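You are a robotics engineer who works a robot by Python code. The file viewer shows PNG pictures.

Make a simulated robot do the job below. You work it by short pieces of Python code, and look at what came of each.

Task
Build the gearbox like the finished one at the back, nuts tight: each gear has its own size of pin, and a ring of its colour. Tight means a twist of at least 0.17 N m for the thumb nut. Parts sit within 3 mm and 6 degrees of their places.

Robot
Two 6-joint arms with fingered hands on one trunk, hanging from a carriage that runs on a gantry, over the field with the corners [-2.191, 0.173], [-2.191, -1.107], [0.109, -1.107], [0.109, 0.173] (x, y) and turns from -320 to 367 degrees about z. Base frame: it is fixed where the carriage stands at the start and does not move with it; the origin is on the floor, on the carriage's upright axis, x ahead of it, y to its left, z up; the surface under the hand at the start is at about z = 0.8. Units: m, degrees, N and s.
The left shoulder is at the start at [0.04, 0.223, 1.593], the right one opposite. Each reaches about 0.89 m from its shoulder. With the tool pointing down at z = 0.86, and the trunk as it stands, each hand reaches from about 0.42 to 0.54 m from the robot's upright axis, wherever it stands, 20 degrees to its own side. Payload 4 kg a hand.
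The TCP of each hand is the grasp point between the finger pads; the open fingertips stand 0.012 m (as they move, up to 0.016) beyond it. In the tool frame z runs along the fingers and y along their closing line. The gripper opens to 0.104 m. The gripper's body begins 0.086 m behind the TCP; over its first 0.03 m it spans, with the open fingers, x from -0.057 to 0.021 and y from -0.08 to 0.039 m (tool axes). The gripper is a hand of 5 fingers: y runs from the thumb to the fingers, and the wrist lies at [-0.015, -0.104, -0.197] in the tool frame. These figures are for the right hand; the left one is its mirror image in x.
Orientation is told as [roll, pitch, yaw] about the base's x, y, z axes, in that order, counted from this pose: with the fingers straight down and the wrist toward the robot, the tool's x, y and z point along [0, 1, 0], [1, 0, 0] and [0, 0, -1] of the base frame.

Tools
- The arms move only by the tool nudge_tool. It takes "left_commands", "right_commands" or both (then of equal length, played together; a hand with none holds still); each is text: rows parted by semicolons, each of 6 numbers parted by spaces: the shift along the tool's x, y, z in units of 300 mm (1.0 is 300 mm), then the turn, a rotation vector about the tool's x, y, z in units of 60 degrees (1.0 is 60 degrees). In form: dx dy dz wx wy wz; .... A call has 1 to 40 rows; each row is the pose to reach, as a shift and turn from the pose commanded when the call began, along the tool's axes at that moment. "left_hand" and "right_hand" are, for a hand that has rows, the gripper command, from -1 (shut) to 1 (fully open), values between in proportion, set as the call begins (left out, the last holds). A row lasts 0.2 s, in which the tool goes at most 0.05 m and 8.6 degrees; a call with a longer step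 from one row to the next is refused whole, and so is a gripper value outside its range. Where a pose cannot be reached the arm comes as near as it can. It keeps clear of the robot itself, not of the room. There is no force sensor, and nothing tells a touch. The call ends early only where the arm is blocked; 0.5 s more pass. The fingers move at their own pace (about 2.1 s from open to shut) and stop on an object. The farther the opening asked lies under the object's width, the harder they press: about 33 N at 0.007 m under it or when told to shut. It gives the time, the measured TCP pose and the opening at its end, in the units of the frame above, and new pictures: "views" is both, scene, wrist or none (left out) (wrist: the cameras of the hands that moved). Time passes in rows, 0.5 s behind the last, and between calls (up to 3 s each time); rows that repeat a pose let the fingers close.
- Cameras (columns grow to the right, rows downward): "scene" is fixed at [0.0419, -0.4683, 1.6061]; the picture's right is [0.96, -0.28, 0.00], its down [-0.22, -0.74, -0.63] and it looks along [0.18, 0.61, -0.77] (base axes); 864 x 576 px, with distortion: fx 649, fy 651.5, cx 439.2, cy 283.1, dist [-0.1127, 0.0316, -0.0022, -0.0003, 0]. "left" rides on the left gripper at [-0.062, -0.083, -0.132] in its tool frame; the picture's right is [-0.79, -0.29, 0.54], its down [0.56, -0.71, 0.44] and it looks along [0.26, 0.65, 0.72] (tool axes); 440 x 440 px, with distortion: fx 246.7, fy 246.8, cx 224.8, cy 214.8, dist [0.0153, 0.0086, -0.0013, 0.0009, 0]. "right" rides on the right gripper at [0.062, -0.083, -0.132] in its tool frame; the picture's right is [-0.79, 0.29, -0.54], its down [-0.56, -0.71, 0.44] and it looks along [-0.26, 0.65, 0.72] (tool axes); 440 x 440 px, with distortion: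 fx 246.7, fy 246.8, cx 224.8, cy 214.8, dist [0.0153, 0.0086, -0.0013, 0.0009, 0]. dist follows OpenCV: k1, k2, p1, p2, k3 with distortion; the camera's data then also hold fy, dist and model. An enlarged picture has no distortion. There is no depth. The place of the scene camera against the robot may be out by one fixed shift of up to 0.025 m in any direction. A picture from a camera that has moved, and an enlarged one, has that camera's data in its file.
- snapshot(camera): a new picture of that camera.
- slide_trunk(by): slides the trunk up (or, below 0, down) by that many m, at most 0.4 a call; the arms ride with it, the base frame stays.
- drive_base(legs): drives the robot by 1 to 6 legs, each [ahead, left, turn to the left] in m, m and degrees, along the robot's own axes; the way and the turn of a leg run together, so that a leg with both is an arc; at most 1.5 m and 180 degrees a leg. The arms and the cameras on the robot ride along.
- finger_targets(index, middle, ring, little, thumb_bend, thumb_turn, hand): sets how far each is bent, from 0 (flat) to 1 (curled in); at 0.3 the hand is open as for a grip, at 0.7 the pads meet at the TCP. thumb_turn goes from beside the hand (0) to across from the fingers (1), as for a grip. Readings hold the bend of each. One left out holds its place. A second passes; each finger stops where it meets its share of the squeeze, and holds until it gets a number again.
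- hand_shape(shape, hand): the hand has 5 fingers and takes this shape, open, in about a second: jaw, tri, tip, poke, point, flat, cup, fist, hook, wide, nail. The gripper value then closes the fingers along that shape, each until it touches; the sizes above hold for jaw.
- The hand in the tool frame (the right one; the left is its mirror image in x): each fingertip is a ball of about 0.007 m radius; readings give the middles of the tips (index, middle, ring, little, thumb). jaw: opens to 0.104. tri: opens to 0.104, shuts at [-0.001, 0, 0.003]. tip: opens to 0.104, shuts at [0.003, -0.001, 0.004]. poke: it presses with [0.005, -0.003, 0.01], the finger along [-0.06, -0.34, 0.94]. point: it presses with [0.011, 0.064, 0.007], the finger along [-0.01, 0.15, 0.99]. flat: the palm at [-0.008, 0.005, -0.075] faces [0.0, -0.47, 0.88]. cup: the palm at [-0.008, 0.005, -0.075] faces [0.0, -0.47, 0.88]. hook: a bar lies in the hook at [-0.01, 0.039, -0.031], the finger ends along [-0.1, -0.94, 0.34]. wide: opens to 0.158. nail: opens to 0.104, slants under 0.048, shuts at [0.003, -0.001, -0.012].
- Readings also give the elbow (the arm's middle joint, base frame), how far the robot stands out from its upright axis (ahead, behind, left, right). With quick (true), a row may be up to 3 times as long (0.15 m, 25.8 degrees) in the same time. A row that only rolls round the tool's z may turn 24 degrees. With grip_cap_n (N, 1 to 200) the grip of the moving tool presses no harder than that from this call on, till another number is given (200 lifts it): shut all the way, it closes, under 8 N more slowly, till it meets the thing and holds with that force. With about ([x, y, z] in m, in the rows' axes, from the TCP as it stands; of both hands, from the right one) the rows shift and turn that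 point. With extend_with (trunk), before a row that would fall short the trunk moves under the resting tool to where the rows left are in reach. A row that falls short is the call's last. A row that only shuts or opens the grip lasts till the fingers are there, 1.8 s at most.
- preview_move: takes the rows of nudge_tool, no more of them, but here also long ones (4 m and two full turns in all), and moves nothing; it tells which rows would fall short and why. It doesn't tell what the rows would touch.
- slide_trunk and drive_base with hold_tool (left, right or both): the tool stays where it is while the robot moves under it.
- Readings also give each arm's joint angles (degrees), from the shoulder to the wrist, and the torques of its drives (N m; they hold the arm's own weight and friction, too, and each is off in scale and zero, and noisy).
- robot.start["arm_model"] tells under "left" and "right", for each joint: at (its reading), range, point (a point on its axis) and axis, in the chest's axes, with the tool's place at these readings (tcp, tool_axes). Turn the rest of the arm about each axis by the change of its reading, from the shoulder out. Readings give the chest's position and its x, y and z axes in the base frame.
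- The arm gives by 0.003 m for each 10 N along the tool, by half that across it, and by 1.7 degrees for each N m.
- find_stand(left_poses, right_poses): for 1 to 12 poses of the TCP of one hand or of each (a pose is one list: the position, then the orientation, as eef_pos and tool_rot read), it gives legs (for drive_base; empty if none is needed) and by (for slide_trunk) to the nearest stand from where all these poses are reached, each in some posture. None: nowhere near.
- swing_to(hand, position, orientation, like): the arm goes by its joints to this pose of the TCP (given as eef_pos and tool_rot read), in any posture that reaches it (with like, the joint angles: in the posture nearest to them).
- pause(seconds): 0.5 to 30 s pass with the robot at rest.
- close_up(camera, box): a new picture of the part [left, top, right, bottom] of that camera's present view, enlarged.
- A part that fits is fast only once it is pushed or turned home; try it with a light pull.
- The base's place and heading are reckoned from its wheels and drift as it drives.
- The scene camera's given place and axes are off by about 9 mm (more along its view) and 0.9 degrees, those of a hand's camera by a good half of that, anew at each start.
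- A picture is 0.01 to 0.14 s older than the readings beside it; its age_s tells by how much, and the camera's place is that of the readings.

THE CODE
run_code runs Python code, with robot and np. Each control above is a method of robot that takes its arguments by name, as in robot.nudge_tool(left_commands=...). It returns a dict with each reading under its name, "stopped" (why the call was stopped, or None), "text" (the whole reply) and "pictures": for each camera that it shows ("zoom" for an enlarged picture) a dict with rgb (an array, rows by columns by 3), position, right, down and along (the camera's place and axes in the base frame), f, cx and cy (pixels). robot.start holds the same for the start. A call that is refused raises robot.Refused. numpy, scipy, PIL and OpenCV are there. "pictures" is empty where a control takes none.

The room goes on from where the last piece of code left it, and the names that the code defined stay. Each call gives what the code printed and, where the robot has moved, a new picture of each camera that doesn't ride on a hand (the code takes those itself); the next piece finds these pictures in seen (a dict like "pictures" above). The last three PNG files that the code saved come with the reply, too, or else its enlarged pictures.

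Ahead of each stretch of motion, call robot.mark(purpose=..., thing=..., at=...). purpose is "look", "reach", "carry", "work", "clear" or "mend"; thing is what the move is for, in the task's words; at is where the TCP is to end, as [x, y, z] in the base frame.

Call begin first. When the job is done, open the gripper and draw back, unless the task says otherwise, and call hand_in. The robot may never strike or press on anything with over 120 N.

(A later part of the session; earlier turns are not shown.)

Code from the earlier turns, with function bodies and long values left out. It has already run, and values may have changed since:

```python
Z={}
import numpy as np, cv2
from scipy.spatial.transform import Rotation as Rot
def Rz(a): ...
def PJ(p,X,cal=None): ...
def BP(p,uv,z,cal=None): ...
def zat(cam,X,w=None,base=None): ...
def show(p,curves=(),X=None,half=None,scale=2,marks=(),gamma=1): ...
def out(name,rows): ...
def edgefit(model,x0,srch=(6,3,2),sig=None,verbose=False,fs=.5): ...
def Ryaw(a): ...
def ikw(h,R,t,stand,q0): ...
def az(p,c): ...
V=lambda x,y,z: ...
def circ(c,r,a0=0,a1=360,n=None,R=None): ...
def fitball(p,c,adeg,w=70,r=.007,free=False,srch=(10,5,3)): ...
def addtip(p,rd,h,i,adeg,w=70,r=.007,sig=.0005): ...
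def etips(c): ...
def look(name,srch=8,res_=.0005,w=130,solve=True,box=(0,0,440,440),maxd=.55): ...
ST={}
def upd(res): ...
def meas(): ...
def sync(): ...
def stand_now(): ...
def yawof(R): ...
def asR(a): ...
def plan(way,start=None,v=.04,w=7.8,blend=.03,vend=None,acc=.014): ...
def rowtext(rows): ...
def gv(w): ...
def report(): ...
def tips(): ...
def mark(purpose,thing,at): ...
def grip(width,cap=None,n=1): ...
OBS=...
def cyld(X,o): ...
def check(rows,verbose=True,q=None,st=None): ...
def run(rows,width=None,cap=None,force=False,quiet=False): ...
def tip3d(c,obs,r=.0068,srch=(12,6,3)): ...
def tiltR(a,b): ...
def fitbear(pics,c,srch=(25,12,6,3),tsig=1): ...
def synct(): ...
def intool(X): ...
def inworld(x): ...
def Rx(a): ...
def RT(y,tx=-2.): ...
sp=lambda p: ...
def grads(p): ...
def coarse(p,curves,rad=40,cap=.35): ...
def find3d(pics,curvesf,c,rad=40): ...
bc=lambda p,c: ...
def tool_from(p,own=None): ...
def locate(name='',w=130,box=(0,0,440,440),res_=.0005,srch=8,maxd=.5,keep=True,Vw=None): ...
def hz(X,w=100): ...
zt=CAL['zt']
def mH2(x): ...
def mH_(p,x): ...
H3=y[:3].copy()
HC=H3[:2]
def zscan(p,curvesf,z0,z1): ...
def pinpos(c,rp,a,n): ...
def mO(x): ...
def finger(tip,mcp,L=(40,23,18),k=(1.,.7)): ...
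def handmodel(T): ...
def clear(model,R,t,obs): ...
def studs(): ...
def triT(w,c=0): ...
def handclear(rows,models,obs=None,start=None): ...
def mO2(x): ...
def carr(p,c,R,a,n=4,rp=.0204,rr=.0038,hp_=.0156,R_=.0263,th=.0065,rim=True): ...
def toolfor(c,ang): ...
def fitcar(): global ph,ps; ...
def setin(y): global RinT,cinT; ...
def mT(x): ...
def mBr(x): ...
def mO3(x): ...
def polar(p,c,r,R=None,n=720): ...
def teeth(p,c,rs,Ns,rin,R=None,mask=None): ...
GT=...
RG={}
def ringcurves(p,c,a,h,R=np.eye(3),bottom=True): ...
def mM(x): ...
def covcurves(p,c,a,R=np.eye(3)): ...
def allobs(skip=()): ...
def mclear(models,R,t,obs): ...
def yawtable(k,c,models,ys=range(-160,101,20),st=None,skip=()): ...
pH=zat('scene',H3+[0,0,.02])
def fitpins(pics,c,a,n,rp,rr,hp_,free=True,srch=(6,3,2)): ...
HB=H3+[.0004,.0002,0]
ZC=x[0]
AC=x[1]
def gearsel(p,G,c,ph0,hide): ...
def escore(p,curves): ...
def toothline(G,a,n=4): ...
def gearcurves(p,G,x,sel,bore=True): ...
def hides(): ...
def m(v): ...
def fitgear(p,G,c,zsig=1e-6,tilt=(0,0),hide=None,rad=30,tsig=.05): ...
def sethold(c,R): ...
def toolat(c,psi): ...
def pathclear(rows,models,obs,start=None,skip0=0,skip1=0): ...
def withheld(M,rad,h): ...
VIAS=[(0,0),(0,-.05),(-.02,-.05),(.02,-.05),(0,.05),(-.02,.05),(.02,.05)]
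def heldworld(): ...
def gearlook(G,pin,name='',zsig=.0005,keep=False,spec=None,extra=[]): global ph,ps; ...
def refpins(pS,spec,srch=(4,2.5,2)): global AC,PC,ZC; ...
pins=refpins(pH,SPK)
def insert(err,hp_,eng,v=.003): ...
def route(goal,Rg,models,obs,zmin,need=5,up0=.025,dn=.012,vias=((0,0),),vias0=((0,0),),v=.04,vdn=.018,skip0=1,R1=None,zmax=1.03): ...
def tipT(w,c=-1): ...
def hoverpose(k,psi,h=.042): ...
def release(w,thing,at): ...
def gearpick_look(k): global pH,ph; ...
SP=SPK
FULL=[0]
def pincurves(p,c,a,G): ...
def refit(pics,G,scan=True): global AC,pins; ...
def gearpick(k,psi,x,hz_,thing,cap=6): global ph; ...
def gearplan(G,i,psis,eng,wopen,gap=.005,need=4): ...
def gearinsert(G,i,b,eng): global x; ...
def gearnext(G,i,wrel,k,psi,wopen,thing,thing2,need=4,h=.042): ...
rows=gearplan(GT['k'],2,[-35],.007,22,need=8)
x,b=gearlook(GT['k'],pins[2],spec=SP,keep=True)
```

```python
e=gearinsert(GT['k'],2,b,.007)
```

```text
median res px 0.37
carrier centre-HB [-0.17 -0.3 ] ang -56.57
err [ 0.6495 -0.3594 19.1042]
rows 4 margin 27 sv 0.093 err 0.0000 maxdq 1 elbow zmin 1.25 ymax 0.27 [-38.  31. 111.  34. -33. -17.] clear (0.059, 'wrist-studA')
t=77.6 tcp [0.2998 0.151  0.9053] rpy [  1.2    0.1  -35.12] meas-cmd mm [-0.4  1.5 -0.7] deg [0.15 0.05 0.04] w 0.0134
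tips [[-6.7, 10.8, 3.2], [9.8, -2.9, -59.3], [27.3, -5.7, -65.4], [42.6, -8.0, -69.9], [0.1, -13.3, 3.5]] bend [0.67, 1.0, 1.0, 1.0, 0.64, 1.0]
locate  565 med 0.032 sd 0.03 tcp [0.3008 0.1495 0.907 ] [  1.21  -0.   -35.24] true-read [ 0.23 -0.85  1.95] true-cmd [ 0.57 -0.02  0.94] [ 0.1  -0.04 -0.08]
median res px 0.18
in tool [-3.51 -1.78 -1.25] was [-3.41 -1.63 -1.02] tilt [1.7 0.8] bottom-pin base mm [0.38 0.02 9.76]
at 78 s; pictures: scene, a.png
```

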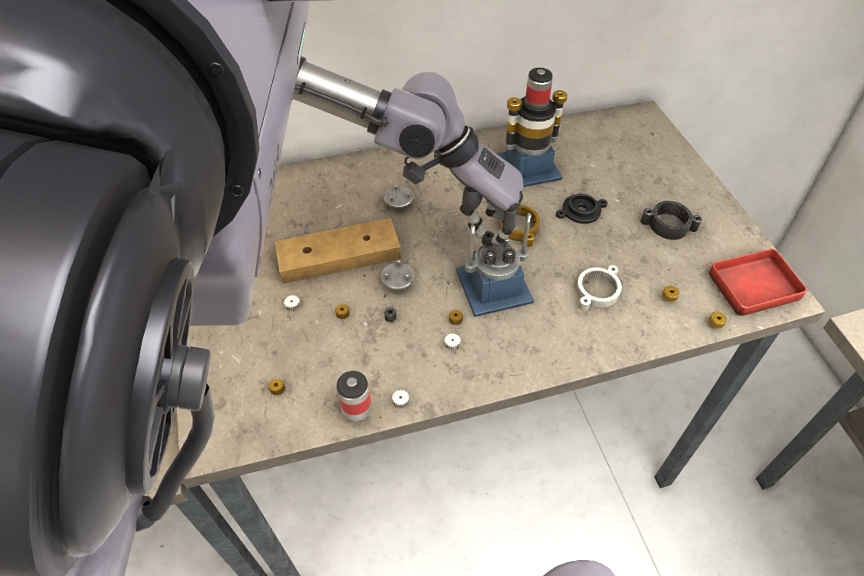

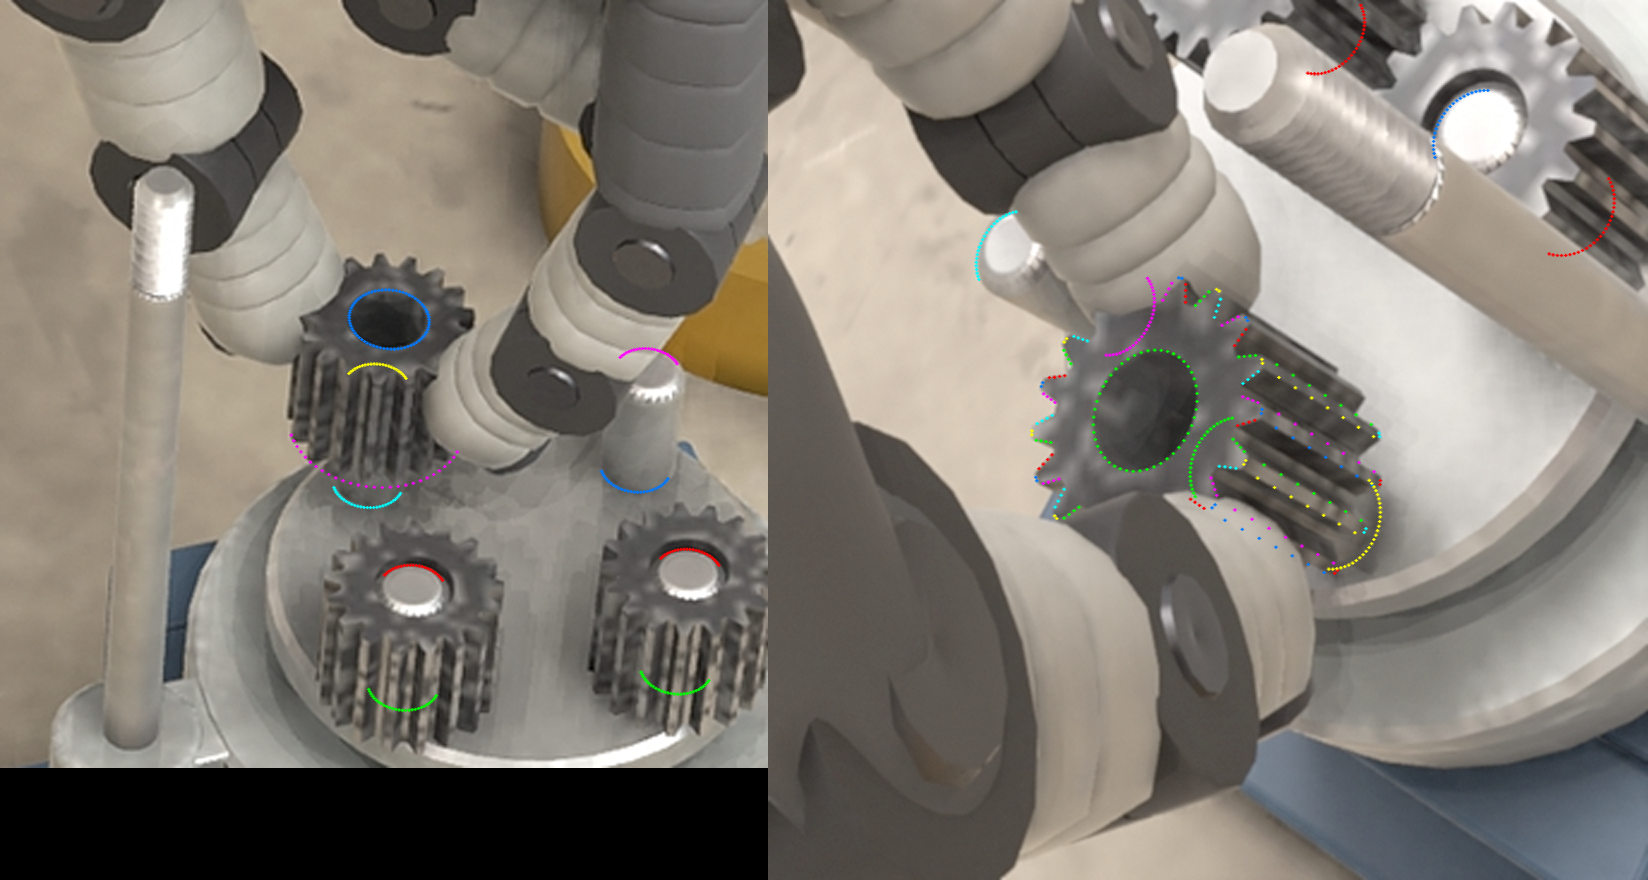

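```python
synct(); FULL.append(2); OBS['pin2']=(pins[2][:2],.0095,ZC+.016)
Mo=handmodel(tipT(30))
for psi in (38,-60):
    goal,Rg=hoverpose('k1',psi)
    try:
        rows=route(goal,Rg,[Mo],allobs(),ZC+.016+.011+.012,need=7,vias0=VIAS); check(rows)
        print([(np.round(t,3).tolist(),round(yawof(R))) for R,t in rows])
    except RuntimeError as e: print(psi,e)
FULL.pop()
```

```text
route z 0.945 ((-0.02, 0.05), (0, 0)) clear (9, 'studA', 7) rows 14
rows 14 margin 11 sv 0.058 err 0.0000 maxdq 16 elbow zmin 1.25 ymax 0.31 [-50.  -4.  92. -67. -33. 104.] clear (0.067, 'wrist-studA')
[([0.301, 0.149, 0.917], -35), ([0.3, 0.151, 0.939], -35), ([0.294, 0.166, 0.945], -28), ([0.287, 0.184, 0.945], -20), ([0.276, 0.193, 0.945], -12), ([0.255, 0.181, 0.945], -5), ([0.232, 0.165, 0.945], 3), ([0.209, 0.148, 0.945], 11), ([0.187, 0.136, 0.938], 18), ([0.168, 0.128, 0.922], 24), ([0.152, 0.124, 0.898], 30), ([0.137, 0.121, 0.873], 36), ([0.131, 0.12, 0.852], 38), ([0.131, 0.12, 0.844], 38)]
route z 0.969 ((-0.02, 0.05), (0, 0)) clear (13, 'studA', 5) rows 13
rows 13 margin 4 sv 0.033 err 0.0000 maxdq 15 elbow zmin 1.25 ymax 0.38 [-50.  25. 107.  63. -32. -71.] clear (0.067, 'wrist-studA')
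[([0.301, 0.149, 0.916], -35), ([0.301, 0.149, 0.936], -35), ([0.3, 0.15, 0.957], -35), ([0.291, 0.173, 0.969], -39), ([0.262, 0.185, 0.969], -45), ([0.232, 0.162, 0.969], -48), ([0.202, 0.142, 0.965], -52), ([0.178, 0.128, 0.947], -55), ([0.163, 0.124, 0.922], -57), ([0.151, 0.121, 0.896], -58), ([0.14, 0.119, 0.871], -59), ([0.136, 0.119, 0.852], -60), ([0.136, 0.119, 0.844], -60)]
at 78 s; pictures: none, as the robot has not moved
```

```python
x=gearnext(GT['k'],2,.022,'k1',38,.03,'black gear','black gear',need=7)
refit([pH],GT['k'])
x=gearpick('k1',38,x,.0135,'black gear')
rows=gearplan(GT['k'],1,range(35,75,5),.007,22,need=7)
```

```text
route z 0.945 ((-0.02, 0.05), (0, 0)) clear (9, 'studA', 7) rows 14
rows 14 margin 11 sv 0.058 err 0.0000 maxdq 16 elbow zmin 1.25 ymax 0.31 [-50.  -4.  92. -67. -33. 104.] clear (0.067, 'wrist-studA')
rows 1 margin 28 sv 0.093 err 0.0000 maxdq 0 elbow zmin 1.25 ymax 0.27 [-38.  31. 111.  34. -34. -16.] clear (0.059, 'wrist-studA')
t=79.1 tcp [0.3    0.151  0.9054] rpy [  1.2    0.1  -35.12] meas-cmd mm [-0.8  1.5 -1.6] deg [0.05 0.09 0.12] w 0.022
tips [[-7.0, 16.5, 4.3], [10.4, -4.8, -47.5], [26.4, -7.1, -57.3], [42.0, -9.6, -63.7], [-0.6, -18.7, 3.6]] bend [0.62, 0.94, 0.96, 0.97, 0.61, 1.0]
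rows 14 margin 11 sv 0.058 err 0.0000 maxdq 16 elbow zmin 1.25 ymax 0.31 [-50.  -4.  92. -67. -33. 104.] clear (0.067, 'wrist-studA')
t=82.3 tcp [0.1299 0.1199 0.8424] rpy [-0.   -0.6  37.98] meas-cmd mm [-0.7 -0.4 -1.2] deg [-0.25  0.32 -0.02] w 0.0302
locate  335 med 0.040 sd 0.03 tcp [0.1298 0.1215 0.8436] [ 0.07 -0.76 37.98] true-read [-0.49  0.72  1.99] true-cmd [-0.79  1.1   0.04] [-0.09  0.23 -0.02]
median res px 0.23
k1 moved mm [-0.13  0.03 -0.  ] [-0.   0.1]
median res px 0.25
carrier centre-HB [-0.06 -0.5 ] ang -56.66
rows 4 margin 17 sv 0.058 err 0.0000 maxdq 3 elbow zmin 1.24 ymax 0.10 [-46.  -3.  84. -72. -32. 112.] clear (0.052, 'cam-motor')
t=83.4 tcp [0.1296 0.1197 0.8162] rpy [-0.4  -0.9  38.18] meas-cmd mm [-0.9 -0.7  1.1] deg [-0.38 -0.17  0.17] w 0.0302
rows 1 margin 20 sv 0.058 err 0.0000 maxdq 1 elbow zmin 1.24 ymax 0.10 [-46.  -3.  84. -72. -32. 112.] clear (0.052, 'cam-motor')
t=84.7 tcp [0.1291 0.1198 0.8164] rpy [-0.4  -0.9  38.18] meas-cmd mm [-1.4 -0.6  1.3] deg [-0.38 -0.17  0.17] w 0.0131
tips [[-5.9, 9.8, 3.5], [10.3, -4.5, -48.7], [26.6, -7.2, -56.7], [42.5, -9.1, -62.9], [-0.6, -16.3, 3.3]] bend [0.68, 0.94, 0.96, 0.97, 0.63, 1.0]
locate  430 med 0.032 sd 0.02 tcp [0.1303 0.1199 0.8159] [-0.35 -0.93 37.97] true-read [0.04 1.05 0.7 ] true-cmd [-0.15 -0.48  0.75] [-0.32 -0.16 -0.04]
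median res px 0.20
shift [-2.74 -1.31 -0.  ] tilt [-0.1 -0.6]
held [-2.773  -3.0212 -1.7868]
35 (8, 'studB') (3, 'pin2'); 40 (10, 'studB') (4, 'pin2'); 45 (12, 'studB') (5, 'pin0'); 50 (13, 'studB') (4, 'pin0'); 55 (14, 'studB') (3, 'pin0'); 60 (15, 'studB') (2, 'pin0'); 65 (16, 'studB') (1, 'pin0'); 70 (15, 'studA') (0, 'pin0'); -> 45
route z 0.921 ((0, 0), (-0.02, 0.05)) clear (7, 'pin1', 9) rows 10
rows 10 margin 16 sv 0.058 err 0.0000 maxdq 11 elbow zmin 1.18 ymax 0.16 [-27.   3. 104. -34. -62.  73.] clear (0.053, 'wrist-studA')
at 85 s; pictures: scene, a.png, b.png
```

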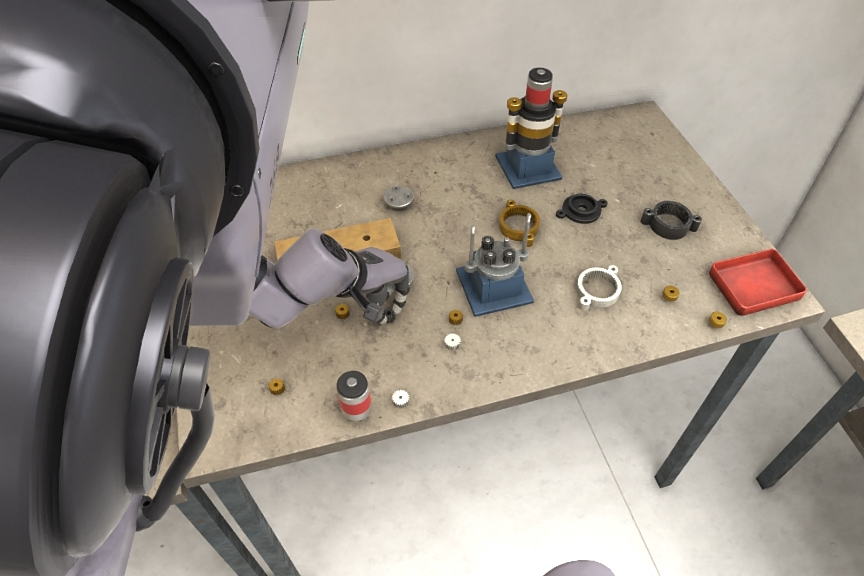

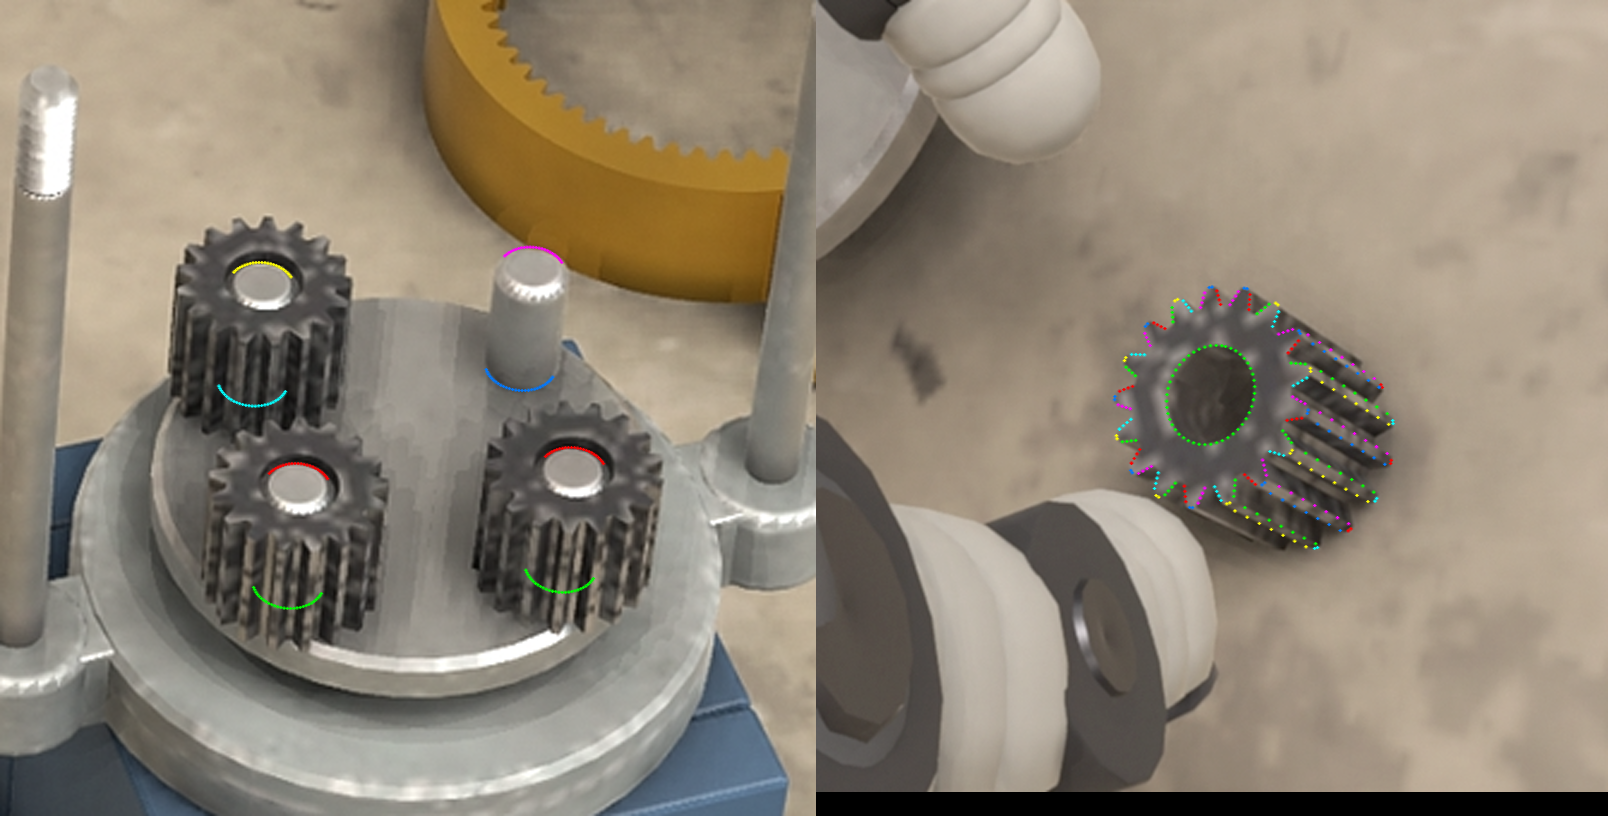

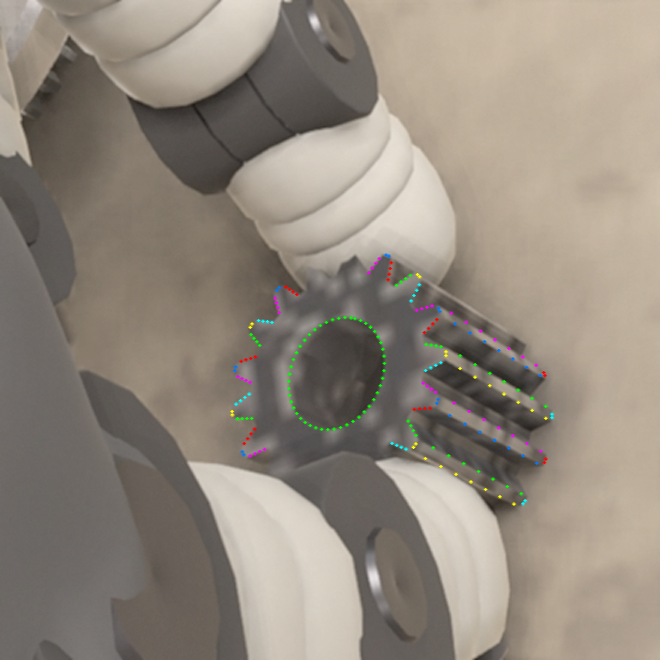

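```python
def refit(pics,G,scan=True):
    global AC,pins
    c=V(*HB[:2],ZC)
    if scan: AC=max((escore(pics[0],pincurves(pics[0],c,a,G)),a) for a in AC+np.radians(np.arange(-12,12.1,.5)))[1]
    def pc(p,c,a):
        L=carr(p,c,np.eye(3),a,*SP,rim=False); return [q for i in range(SP[0]) if i not in FULL for q in L[2*i:2*i+2]]
    m=lambda x:[(p,q) for p in pics for q in pc(p,x[:3],x[3])]
    x=edgefit(m,[*c,AC],srch=(3,2),sig=[.0001,.0001,.0001,.05],verbose=True); AC=x[3]; pins=pinpos(x[:3],SP[1],AC,SP[0])
    print('carrier centre-HB',np.round((x[:3]-c)*1e3,2),'ang',round(np.degrees(AC),2))
    for i,q in enumerate(pins): OBS['pin%d'%i]=(q[:2],G['ro'],ZC+G['h']) if i in FULL else (q[:2],SP[2],ZC+SP[3])
mark('carry','black gear',rows[-1][1]-[0,0,.012]); run(rows); tips()
x,b=gearlook(GT['k'],pins[1],spec=SP,keep=True)
```

```text
rows 10 margin 16 sv 0.058 err 0.0000 maxdq 11 elbow zmin 1.18 ymax 0.16 [-27.   3. 104. -34. -62.  73.] clear (0.053, 'wrist-studA')
t=87.2 tcp [0.326  0.1448 0.9156] rpy [ 0.3  -0.7  44.98] meas-cmd mm [ 0.6 -1.4 -1.7] deg [ 0.29  0.04 -0.02] w 0.0111
tips [[-5.9, 9.8, 3.5], [10.0, -3.9, -59.0], [26.5, -5.2, -65.1], [42.9, -6.4, -71.1], [-0.2, -14.9, 2.5]] bend [0.68, 1.0, 1.0, 1.0, 0.64, 1.0]
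locate  915 med 0.040 sd 0.02 tcp [0.3251 0.1457 0.9157] [ 0.29 -0.71 44.9 ] true-read [-1.72 -0.13  0.36] true-cmd [-0.28 -0.44 -1.59] [ 0.29  0.03 -0.1 ]
median res px 0.18
in tool [-2.45 -2.15 -1.66] was [-2.77 -3.02 -1.79] tilt [-0.7  0.2] bottom-pin base mm [ 0.05  0.2  18.87]
at 87 s; pictures: scene, a.png
```

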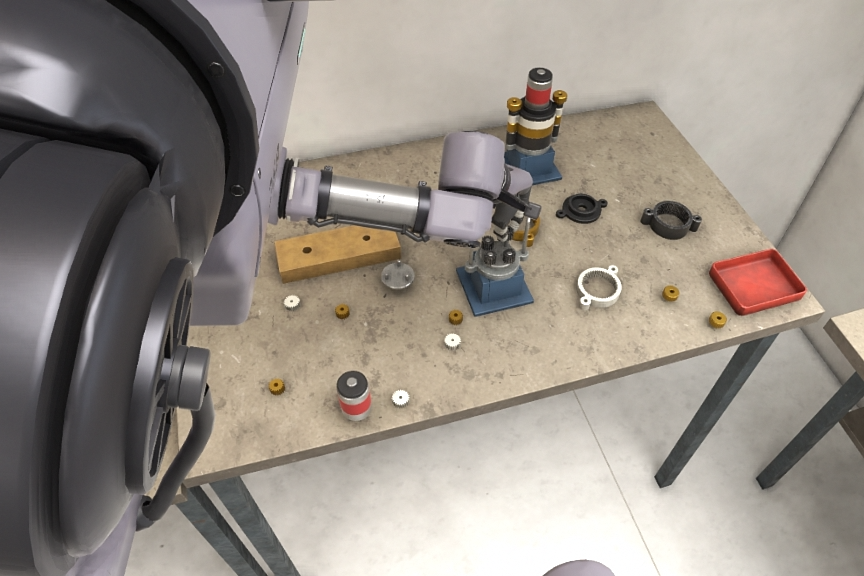

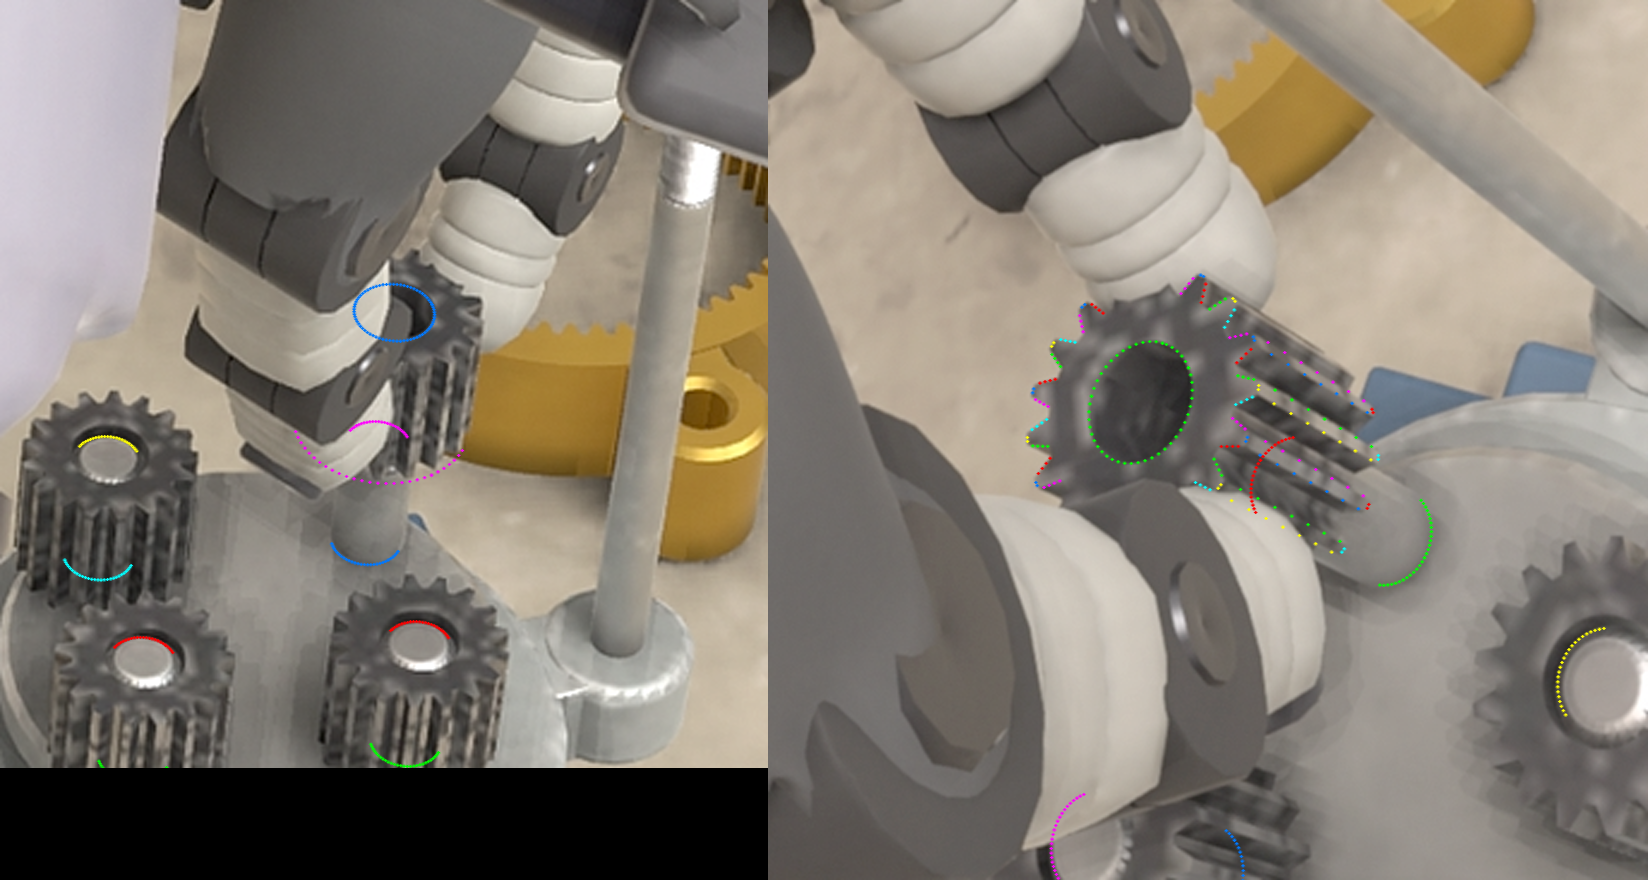

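```python
e=gearinsert(GT['k'],1,b,.008)
st=stand_now(); cK=RG['ringK']['c']
for dz in (0,-.06,-.09,-.12,-.15):
    s2=list(st); s2[3]+=dz; s=''
    for y in (25,35,45,55,63):
        q,e_,mg,sv,P=ikw('left',RT(y,-1),V(cK[0],cK[1],zt+.02),s2,[20,10,40,-30,-40,40]); s+=' %d:%s'%(y,'--' if e_>1e-4 else 'm%d s%d q4=%d'%(mg,sv*1e3,q[2]))
    s+=' | H'
    for y in (52,62,72,82):
        for z in (.89,.99):
            q,e_,mg,sv,P=ikw('left',RT(y,-1),V(*HC,z),s2,[-20,10,100,-30,-60,70]); s+=' %d:%s'%(y,'--' if e_>1e-4 else 'm%d'%(mg))
    print(dz,s)
```

```text
median res px 0.23
carrier centre-HB [-0.18 -0.01  0.01] ang -56.97
err [ 0.1007 -0.2031 18.8615]
rows 4 margin 26 sv 0.115 err 0.0000 maxdq 1 elbow zmin 1.17 ymax 0.11 [-26.   3. 101. -35. -60.  75.] clear (0.04, 'wrist-studA')
t=88.2 tcp [0.3259 0.1451 0.9044] rpy [ 0.3  -0.7  44.98] meas-cmd mm [ 0.9 -0.8 -0.1] deg [-0.    0.02  0.08] w 0.0111
tips [[-5.9, 9.8, 3.5], [10.0, -3.9, -59.0], [26.5, -5.2, -65.1], [42.9, -6.4, -71.1], [-0.2, -14.9, 2.5]] bend [0.68, 1.0, 1.0, 1.0, 0.64, 1.0]
locate  929 med 0.039 sd 0.02 tcp [0.3251 0.1453 0.9063] [ 0.25 -0.7  44.88] true-read [-0.93 -0.65  1.78] true-cmd [ 0.11 -0.63  1.83] [-0.04 -0.02 -0.02]
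median res px 0.18
in tool [-2.45 -2.16 -1.64] was [-2.45 -2.15 -1.66] tilt [-0.8  0.2] bottom-pin base mm [ 0.09 -0.65  9.41]
0  25:-- 35:-- 45:-- 55:-- 63:-- | H 52:m21 52:m19 62:m20 62:m18 72:m19 72:m17 82:m18 82:m17
-0.06  25:-- 35:-- 45:-- 55:-- 63:-- | H 52:m20 52:m15 62:m18 62:m16 72:m18 72:m16 82:m17 82:m12
-0.09  25:m32 s54 q4=34 35:m27 s44 q4=29 45:m18 s30 q4=20 55:-- 63:-- | H 52:m20 52:m10 62:m18 62:m13 72:m17 72:m14 82:m17 82:m7
-0.12  25:m37 s79 q4=46 35:m36 s71 q4=42 45:m34 s61 q4=37 55:m27 s47 q4=29 63:m16 s27 q4=18 | H 52:m19 52:m6 62:m17 62:m9 72:m16 72:m9 82:m16 82:m3
-0.15  25:m38 s96 q4=55 35:m36 s89 q4=51 45:m35 s81 q4=47 55:m34 s70 q4=40 63:m32 s57 q4=34 | H 52:m16 52:m2 62:m17 62:m5 72:m16 72:m5 82:m13 82:--
at 88 s; pictures: scene, a.png
```

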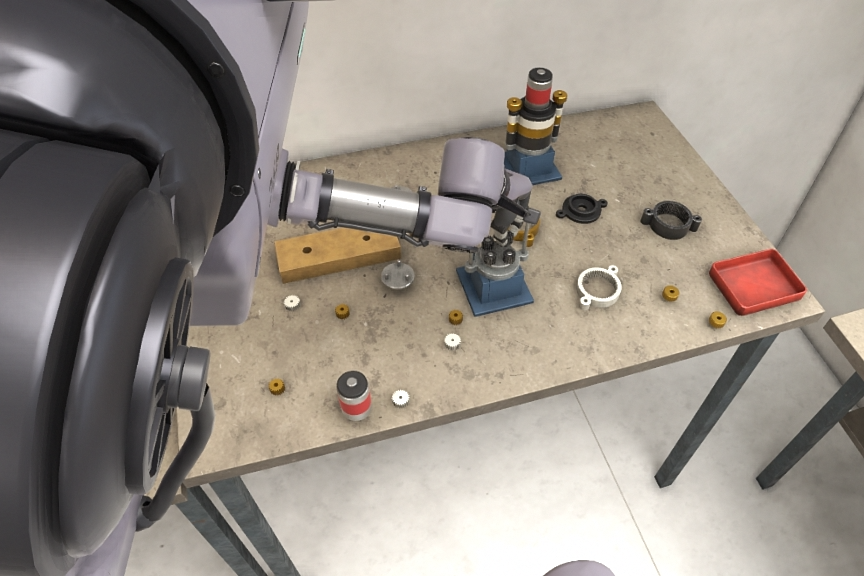

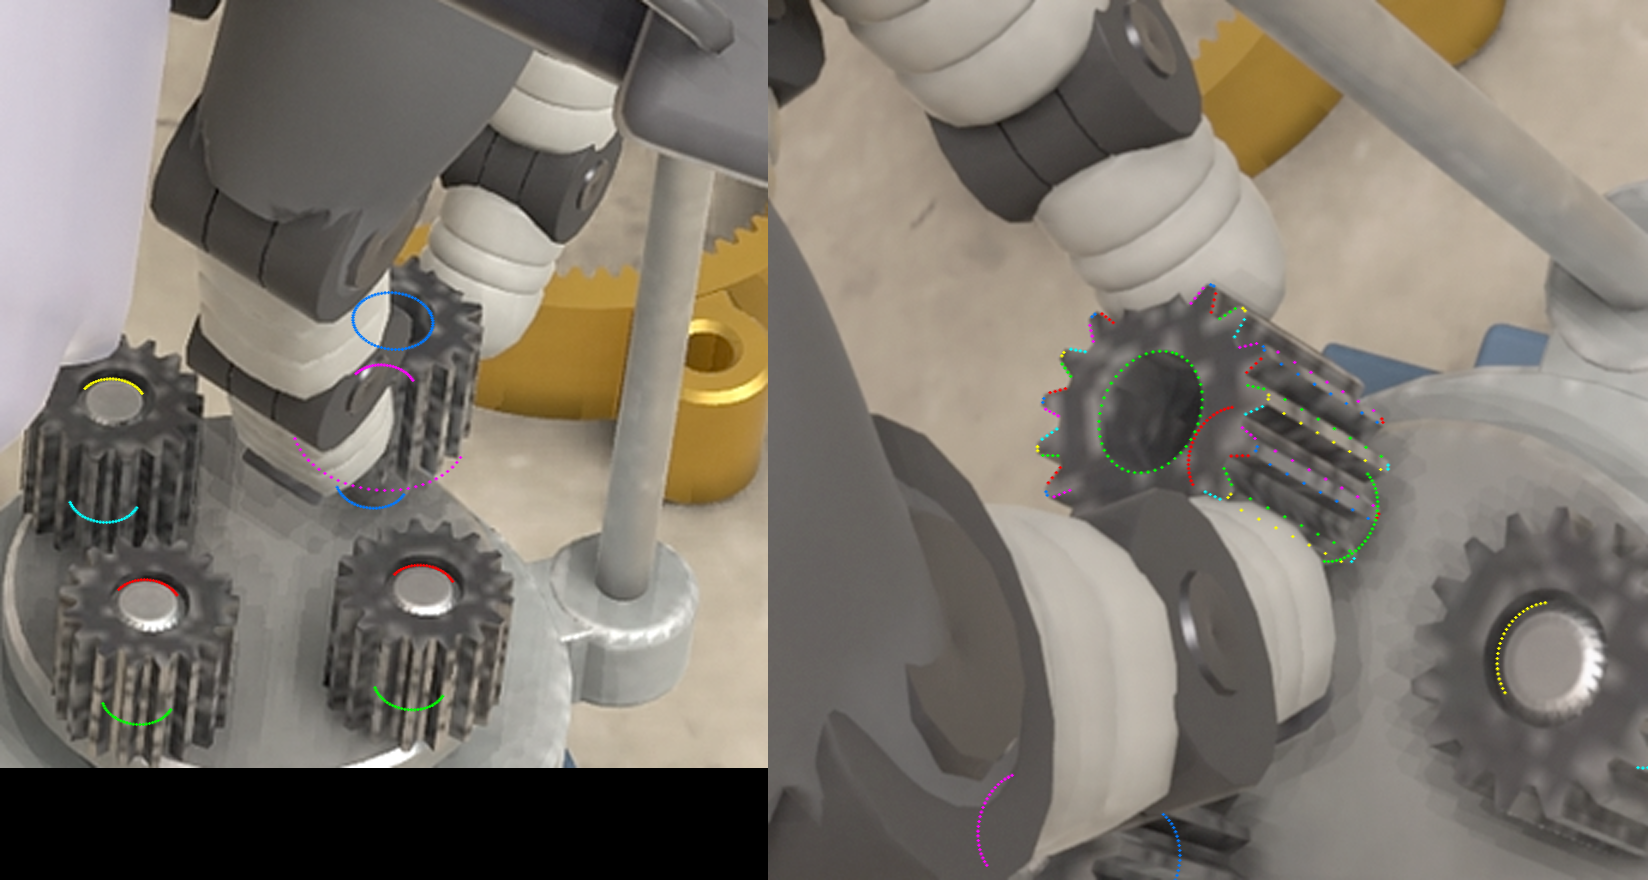

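```python
synct(); FULL.append(1); OBS['pin1']=(pins[1][:2],.0095,ZC+.016)
TOFF=V(.0015,-.0045,0)
def triT(w,c=0): y=w/2+7.3; return [[-8.5,y+c,3.7],[10,y+c,4],[26,-6,-60],[42,-9,-66],[0,-y+c,3]]
for psi in (50,55,60,65,72): print(psi,mclear([handmodel(triT(64,-4.5)),handmodel(triT(78,0))],RT(psi,-1),H3+[0,0,.0205]-Ryaw(psi)@TOFF,{k:OBS[k] for k in ('studA','studB')}))
DZ=.11; psiK=30; hovK=V(cK[0],cK[1],zt+.055)-Ryaw(psiK)@TOFF; t=ST['cmd'][1]
way=[(V(t[0],t[1],.93),ST['cmd'][0],.02),(V(t[0]+.01,t[1]+.015,.978),RT(45,-1)),(hovK+[0,0,DZ],RT(psiK,-1))]
rows=plan(way,blend=[.015,.02]); print(pathclear(rows,[handmodel(tipT(22))],allobs(),skip0=1)); check(rows)
st=stand_now(); st[3]-=DZ; check([(RT(psiK,-1),hovK),(RT(psiK,-1),hovK-[0,0,.035])],q=np.array([20,10,40,-30,-40,40.]),st=st)
```

```text
50 (5, 'studB')
55 (8, 'studA')
60 (5, 'studA')
65 (2, 'studA')
72 (-3, 'studA')
(11, 'studB', 1)
rows 13 margin 26 sv 0.087 err 0.0000 maxdq 10 elbow zmin 1.16 ymax 0.14 [ 28.  15.  51. -14. -50.  47.] clear (0.051, 'wrist-studA')
rows 2 margin 37 sv 0.063 err 0.0000 maxdq 16 elbow zmin 1.11 ymax 0.10 [ 31.  14.  39. -18. -42.  50.] clear (0.06, 'arm-studB')
at 88 s; pictures: none, as the robot has not moved
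```

```python
psiK=29; hovK=V(cK[0],cK[1],zt+.055)-Ryaw(psiK)@TOFF; way[-1]=(hovK+[0,0,DZ],RT(psiK,-1)); rows=plan(way,blend=[.015,.02])
release(.022,'black gear',rows[1][1])
mark('reach','black ring',hovK); run(rows,width=.086)
upd(robot.hand_shape(shape='tri',hand='left'))
def trunk(by):
    upd(robot.slide_trunk(by=by)); R,t=ST['cmd']; ST['cmd']=(R,t+[0,0,by]); report(); print(ST['rd']['chest position'])
trunk(-DZ); tips()
locate('K0',srch=12); ph=hz(cK,170); pH=zat('scene',V(*HC,ZC+.01)); ps=zat('scene',cK)
def ringm(pics,h): return lambda x:[(p,q) for p in pics for q in ringcurves(p,x[:3],x[5],h,tiltR(x[3],x[4]))]
m=ringm([Z['ringK'],ph],.0267); x=edgefit(m,np.r_[cK,0,0,RG['ringK']['a']],srch=(5,3,2),verbose=True); print(x[:3]-cK,x[2]-zt,np.degrees(x[3:]))
out('a.png',[[show(pH,[],V(*HC,ZC+.01),170,2.4),show(ph,[i[1] for i in m(x) if i[0] is ph],scale=1.9,gamma=.8)]])
```

```text
rows 1 margin 26 sv 0.115 err 0.0000 maxdq 0 elbow zmin 1.17 ymax 0.11 [-26.   3. 101. -35. -60.  75.] clear (0.042, 'wrist-studA')
t=89.9 tcp [0.3259 0.1451 0.9044] rpy [ 0.2  -0.7  44.98] meas-cmd mm [ 0.8 -0.2 -1.9] deg [-0.03 -0.04  0.09] w 0.0214
tips [[-7.1, 18.0, 4.0], [10.0, -4.0, -48.2], [25.4, -6.9, -56.6], [41.8, -10.3, -62.7], [-0.3, -19.1, 2.6]] bend [0.61, 0.93, 0.95, 0.97, 0.61, 1.0]
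rows 13 margin 26 sv 0.088 err 0.0000 maxdq 10 elbow zmin 1.16 ymax 0.14 [ 28.  15.  51. -13. -50.  45.] clear (0.051, 'wrist-studA')
t=92.9 tcp [0.661  0.1797 0.9657] rpy [ 0.   -0.6  29.18] meas-cmd mm [ 0.2  1.7 -0.9] deg [-0.19  0.35  0.18] w 0.0892
t=95.7 tcp [0.6608 0.1792 0.8546] rpy [ 0.   -0.8  29.18] meas-cmd mm [ 0.   1.2 -2. ] deg [-0.1   0.17  0.18] w 0.0977
[-0.0389, -0.1475, 1.3878]
tips [[-11.2, 56.0, 4.1], [9.8, 58.9, 3.9], [26.3, -6.7, -54.7], [41.7, -9.7, -62.2], [-0.4, -58.6, 2.0]] bend [0.31, 0.3, 0.95, 0.96, 0.34, 0.98]
locate K0 427 med 0.035 sd 0.04 tcp [0.6598 0.1786 0.8549] [ 0.04 -0.78 29.14] true-read [-0.13 -2.18 -0.3 ] true-cmd [-0.91  0.55 -1.74] [-0.07  0.21  0.14]
median res px 0.24
[-0. -0. -0.] 0.027225308108392188 [  0.158    0.0422 -26.8582]
at 100 s; pictures: scene, a.png
```

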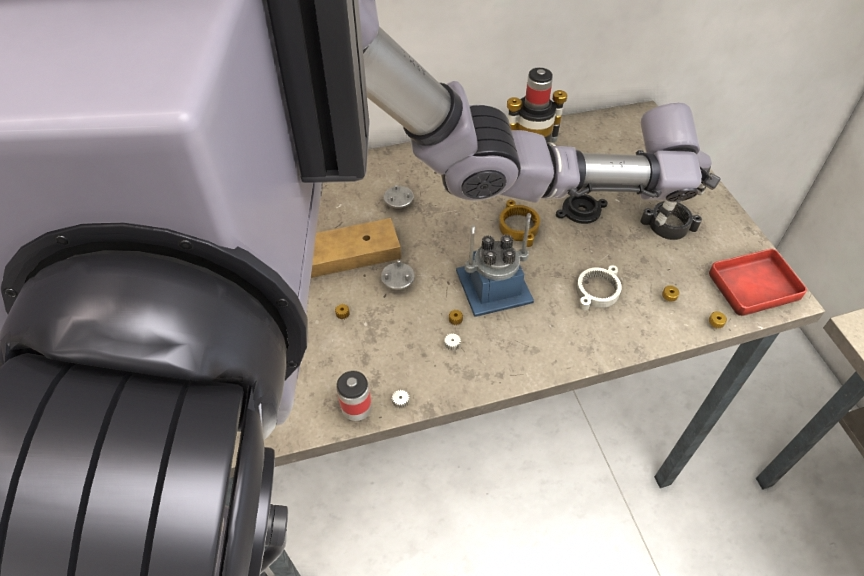

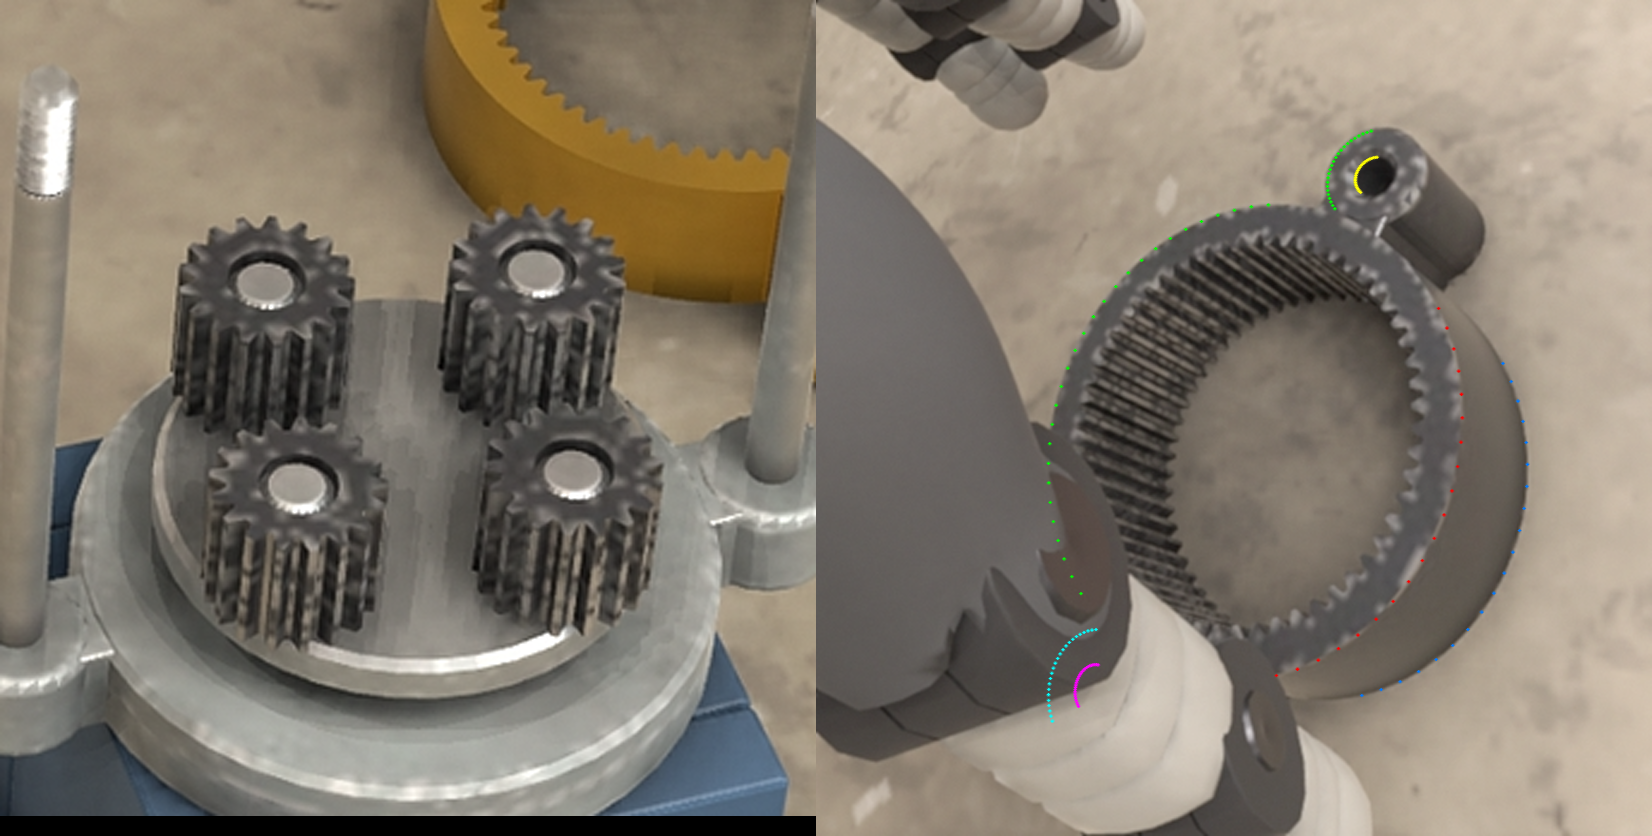

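```python
cK=x[:3].copy(); aK=x[5]; hK=.027; synct(); Rg=RT(psiK,-1); g=V(cK[0],cK[1],zt+.0205)-Ryaw(psiK)@TOFF
mark('reach','black ring',g)
run(plan([(g+[0,0,.022],Rg,.012),(g,Rg,.01)],blend=.008),width=.088); grip(0,cap=20); tips()
def ringcurves2(p,c,a,h,R,vis):
    """vis: function of the world angle (deg) on the ring, true where this camera sees it"""
    A=az(p,c); u=R@V(np.cos(a),np.sin(a),0); L=[]
    def arcs(cc,r,a0,a1,st=4):
        aa=np.arange(a0,a1+.1,st); ok=np.array([vis(b) for b in aa]); o=[]; i=0
        while i<len(aa):
            j=i
            while j<len(aa) and ok[j]: j+=1
            if j-i>=3: o.append(circ(cc,r,aa[i],aa[j-1],j-i,R=R))
            i=j+1
        return o
    return arcs,A,u
def ringmodel(p,c,R,h,hide=(),ears=(-1,1),plate=False):
    """R: full orientation, x along the ears; hide: (angle in ring frame, half width)"""
    A=az(p,c)-np.degrees(np.arctan2(R[1,0],R[0,0])); dd=lambda a,b:abs((a-b+180)%360-180); L=[]
    A=round(A/4)*4 if 'Afix' not in p else p['Afix']; p['Afix']=A
    def arcs(cc,r,a0,a1,hd):
        aa=np.arange(a0,a1+.1,3); ok=[all(dd(b,h_)>w for h_,w in hd) for b in aa]; i=0
        while i<len(aa):
            j=i
            while j<len(aa) and ok[j]: j+=1
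            if j-i>=3: L.append(circ(cc,r,aa[i],aa[j-1],j-i,R=R))
            i=j+1
    hd=list(hide)+[(0,14),(180,14)]
    if not plate: arcs(c,.035,A+95,A+265,hd); arcs(c,.035,A-75,A+75,hd)
    arcs(c-R[:,2]*h,.035,A-70,A+70,list(hide)+[(0,22),(180,22)])
    for s in ears:
        e=c+s*.043*R[:,0]; B=az(p,e)-np.degrees(np.arctan2(R[1,0],R[0,0]))
        L+=[circ(e-R[:,2]*.001,.0033,B+110,B+250,R=R),circ(e-R[:,2]*.0008,.008,B+110,B+250,R=R),circ(e-R[:,2]*(h-.0008),.008,B-55,B+55,R=R)]
    return L
def Rfull(x): return tiltR(x[3],x[4])@Rz(x[5])
def ringfit(c,R,h,srch=(8,5,3,2),sig=None,usescene=None,plate=False,w=170):
    global ph,ps
    ph=hz(c,w); ps=zat('scene',c); psi=yawof(ST['true'][0]); a=np.arctan2(R[1,0],R[0,0]); rv=Rot.from_matrix(R@Rz(-a)).as_rotvec(); ad=np.degrees(a)
    hide=[(psi+128-ad,64)]
    ears=[s for s in (-1,1) if abs((ad+90*(1-s)-(psi+128)+180)%360-180)>60]
    pics=[(ph,hide,ears)]+([(ps,)+usescene] if usescene else [])
    m=lambda x:[(p,q) for p,hd,ee in pics for q in ringmodel(p,x[:3],Rfull(x),h,hd,ee,plate)]
    x=np.r_[c,rv[:2],a]; x[:3]=BP(ph,PJ(ph,c)+coarse(ph,[i[1] for i in m(x) if i[0] is ph],16),c[2])
    x=edgefit(m,x,srch=srch,sig=sig,verbose=True); print('ring',x[:3],np.round(np.degrees(x[3:]),2),'in tool',np.round(intool(x[:3])*1e3,2))
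    out('a.png',[[show(ps,ringmodel(ps,x[:3],Rfull(x),h,plate=plate),c,220,1.9,gamma=.8),show(ph,[i[1] for i in m(x) if i[0] is ph],scale=2,gamma=.8)]]); return x
locate('',keep=False); x=ringfit(cK,Rz(aK),hK); print((x[:3]-cK)*1e3)
```

```text
rows 4 margin 37 sv 0.065 err 0.0000 maxdq 3 elbow zmin 1.11 ymax 0.10 [ 30.  14.  40. -17. -42.  49.] clear (0.059, 'arm-studB')
t=101.4 tcp [0.6612 0.1795 0.8224] rpy [-0.5  -1.2  29.18] meas-cmd mm [0.4 1.6 0.3] deg [-0.34 -0.42  0.17] w 0.0914
rows 1 margin 37 sv 0.065 err 0.0000 maxdq 0 elbow zmin 1.11 ymax 0.09 [ 31.  14.  39. -17. -42.  49.] clear (0.059, 'arm-studB')
t=103.5 tcp [0.6609 0.1794 0.8223] rpy [-0.5  -1.2  29.18] meas-cmd mm [0.1 1.5 0.2] deg [-0.34 -0.42  0.17] w 0.0719
tips [[-8.7, 40.1, 7.1], [9.6, 38.6, 4.5], [26.3, -6.9, -60.9], [41.0, -9.6, -66.0], [-0.5, -38.2, 3.2]] bend [0.43, 0.47, 0.99, 0.99, 0.44, 0.99]
locate  344 med 0.036 sd 0.04 tcp [0.6606 0.1781 0.8222] [-0.27 -1.08 29.13] true-read [-0.25 -2.1   0.57] true-cmd [-0.18  0.14  0.12] [-0.2  -0.2   0.12]
median res px 0.22
ring [0.6596 0.1789 0.8294] [ -0.51   0.2  -27.02] in tool [ 1.11 -0.35 -7.23]
[3.4981 1.7739 0.6068]
at 104 s; pictures: scene, a.png
```

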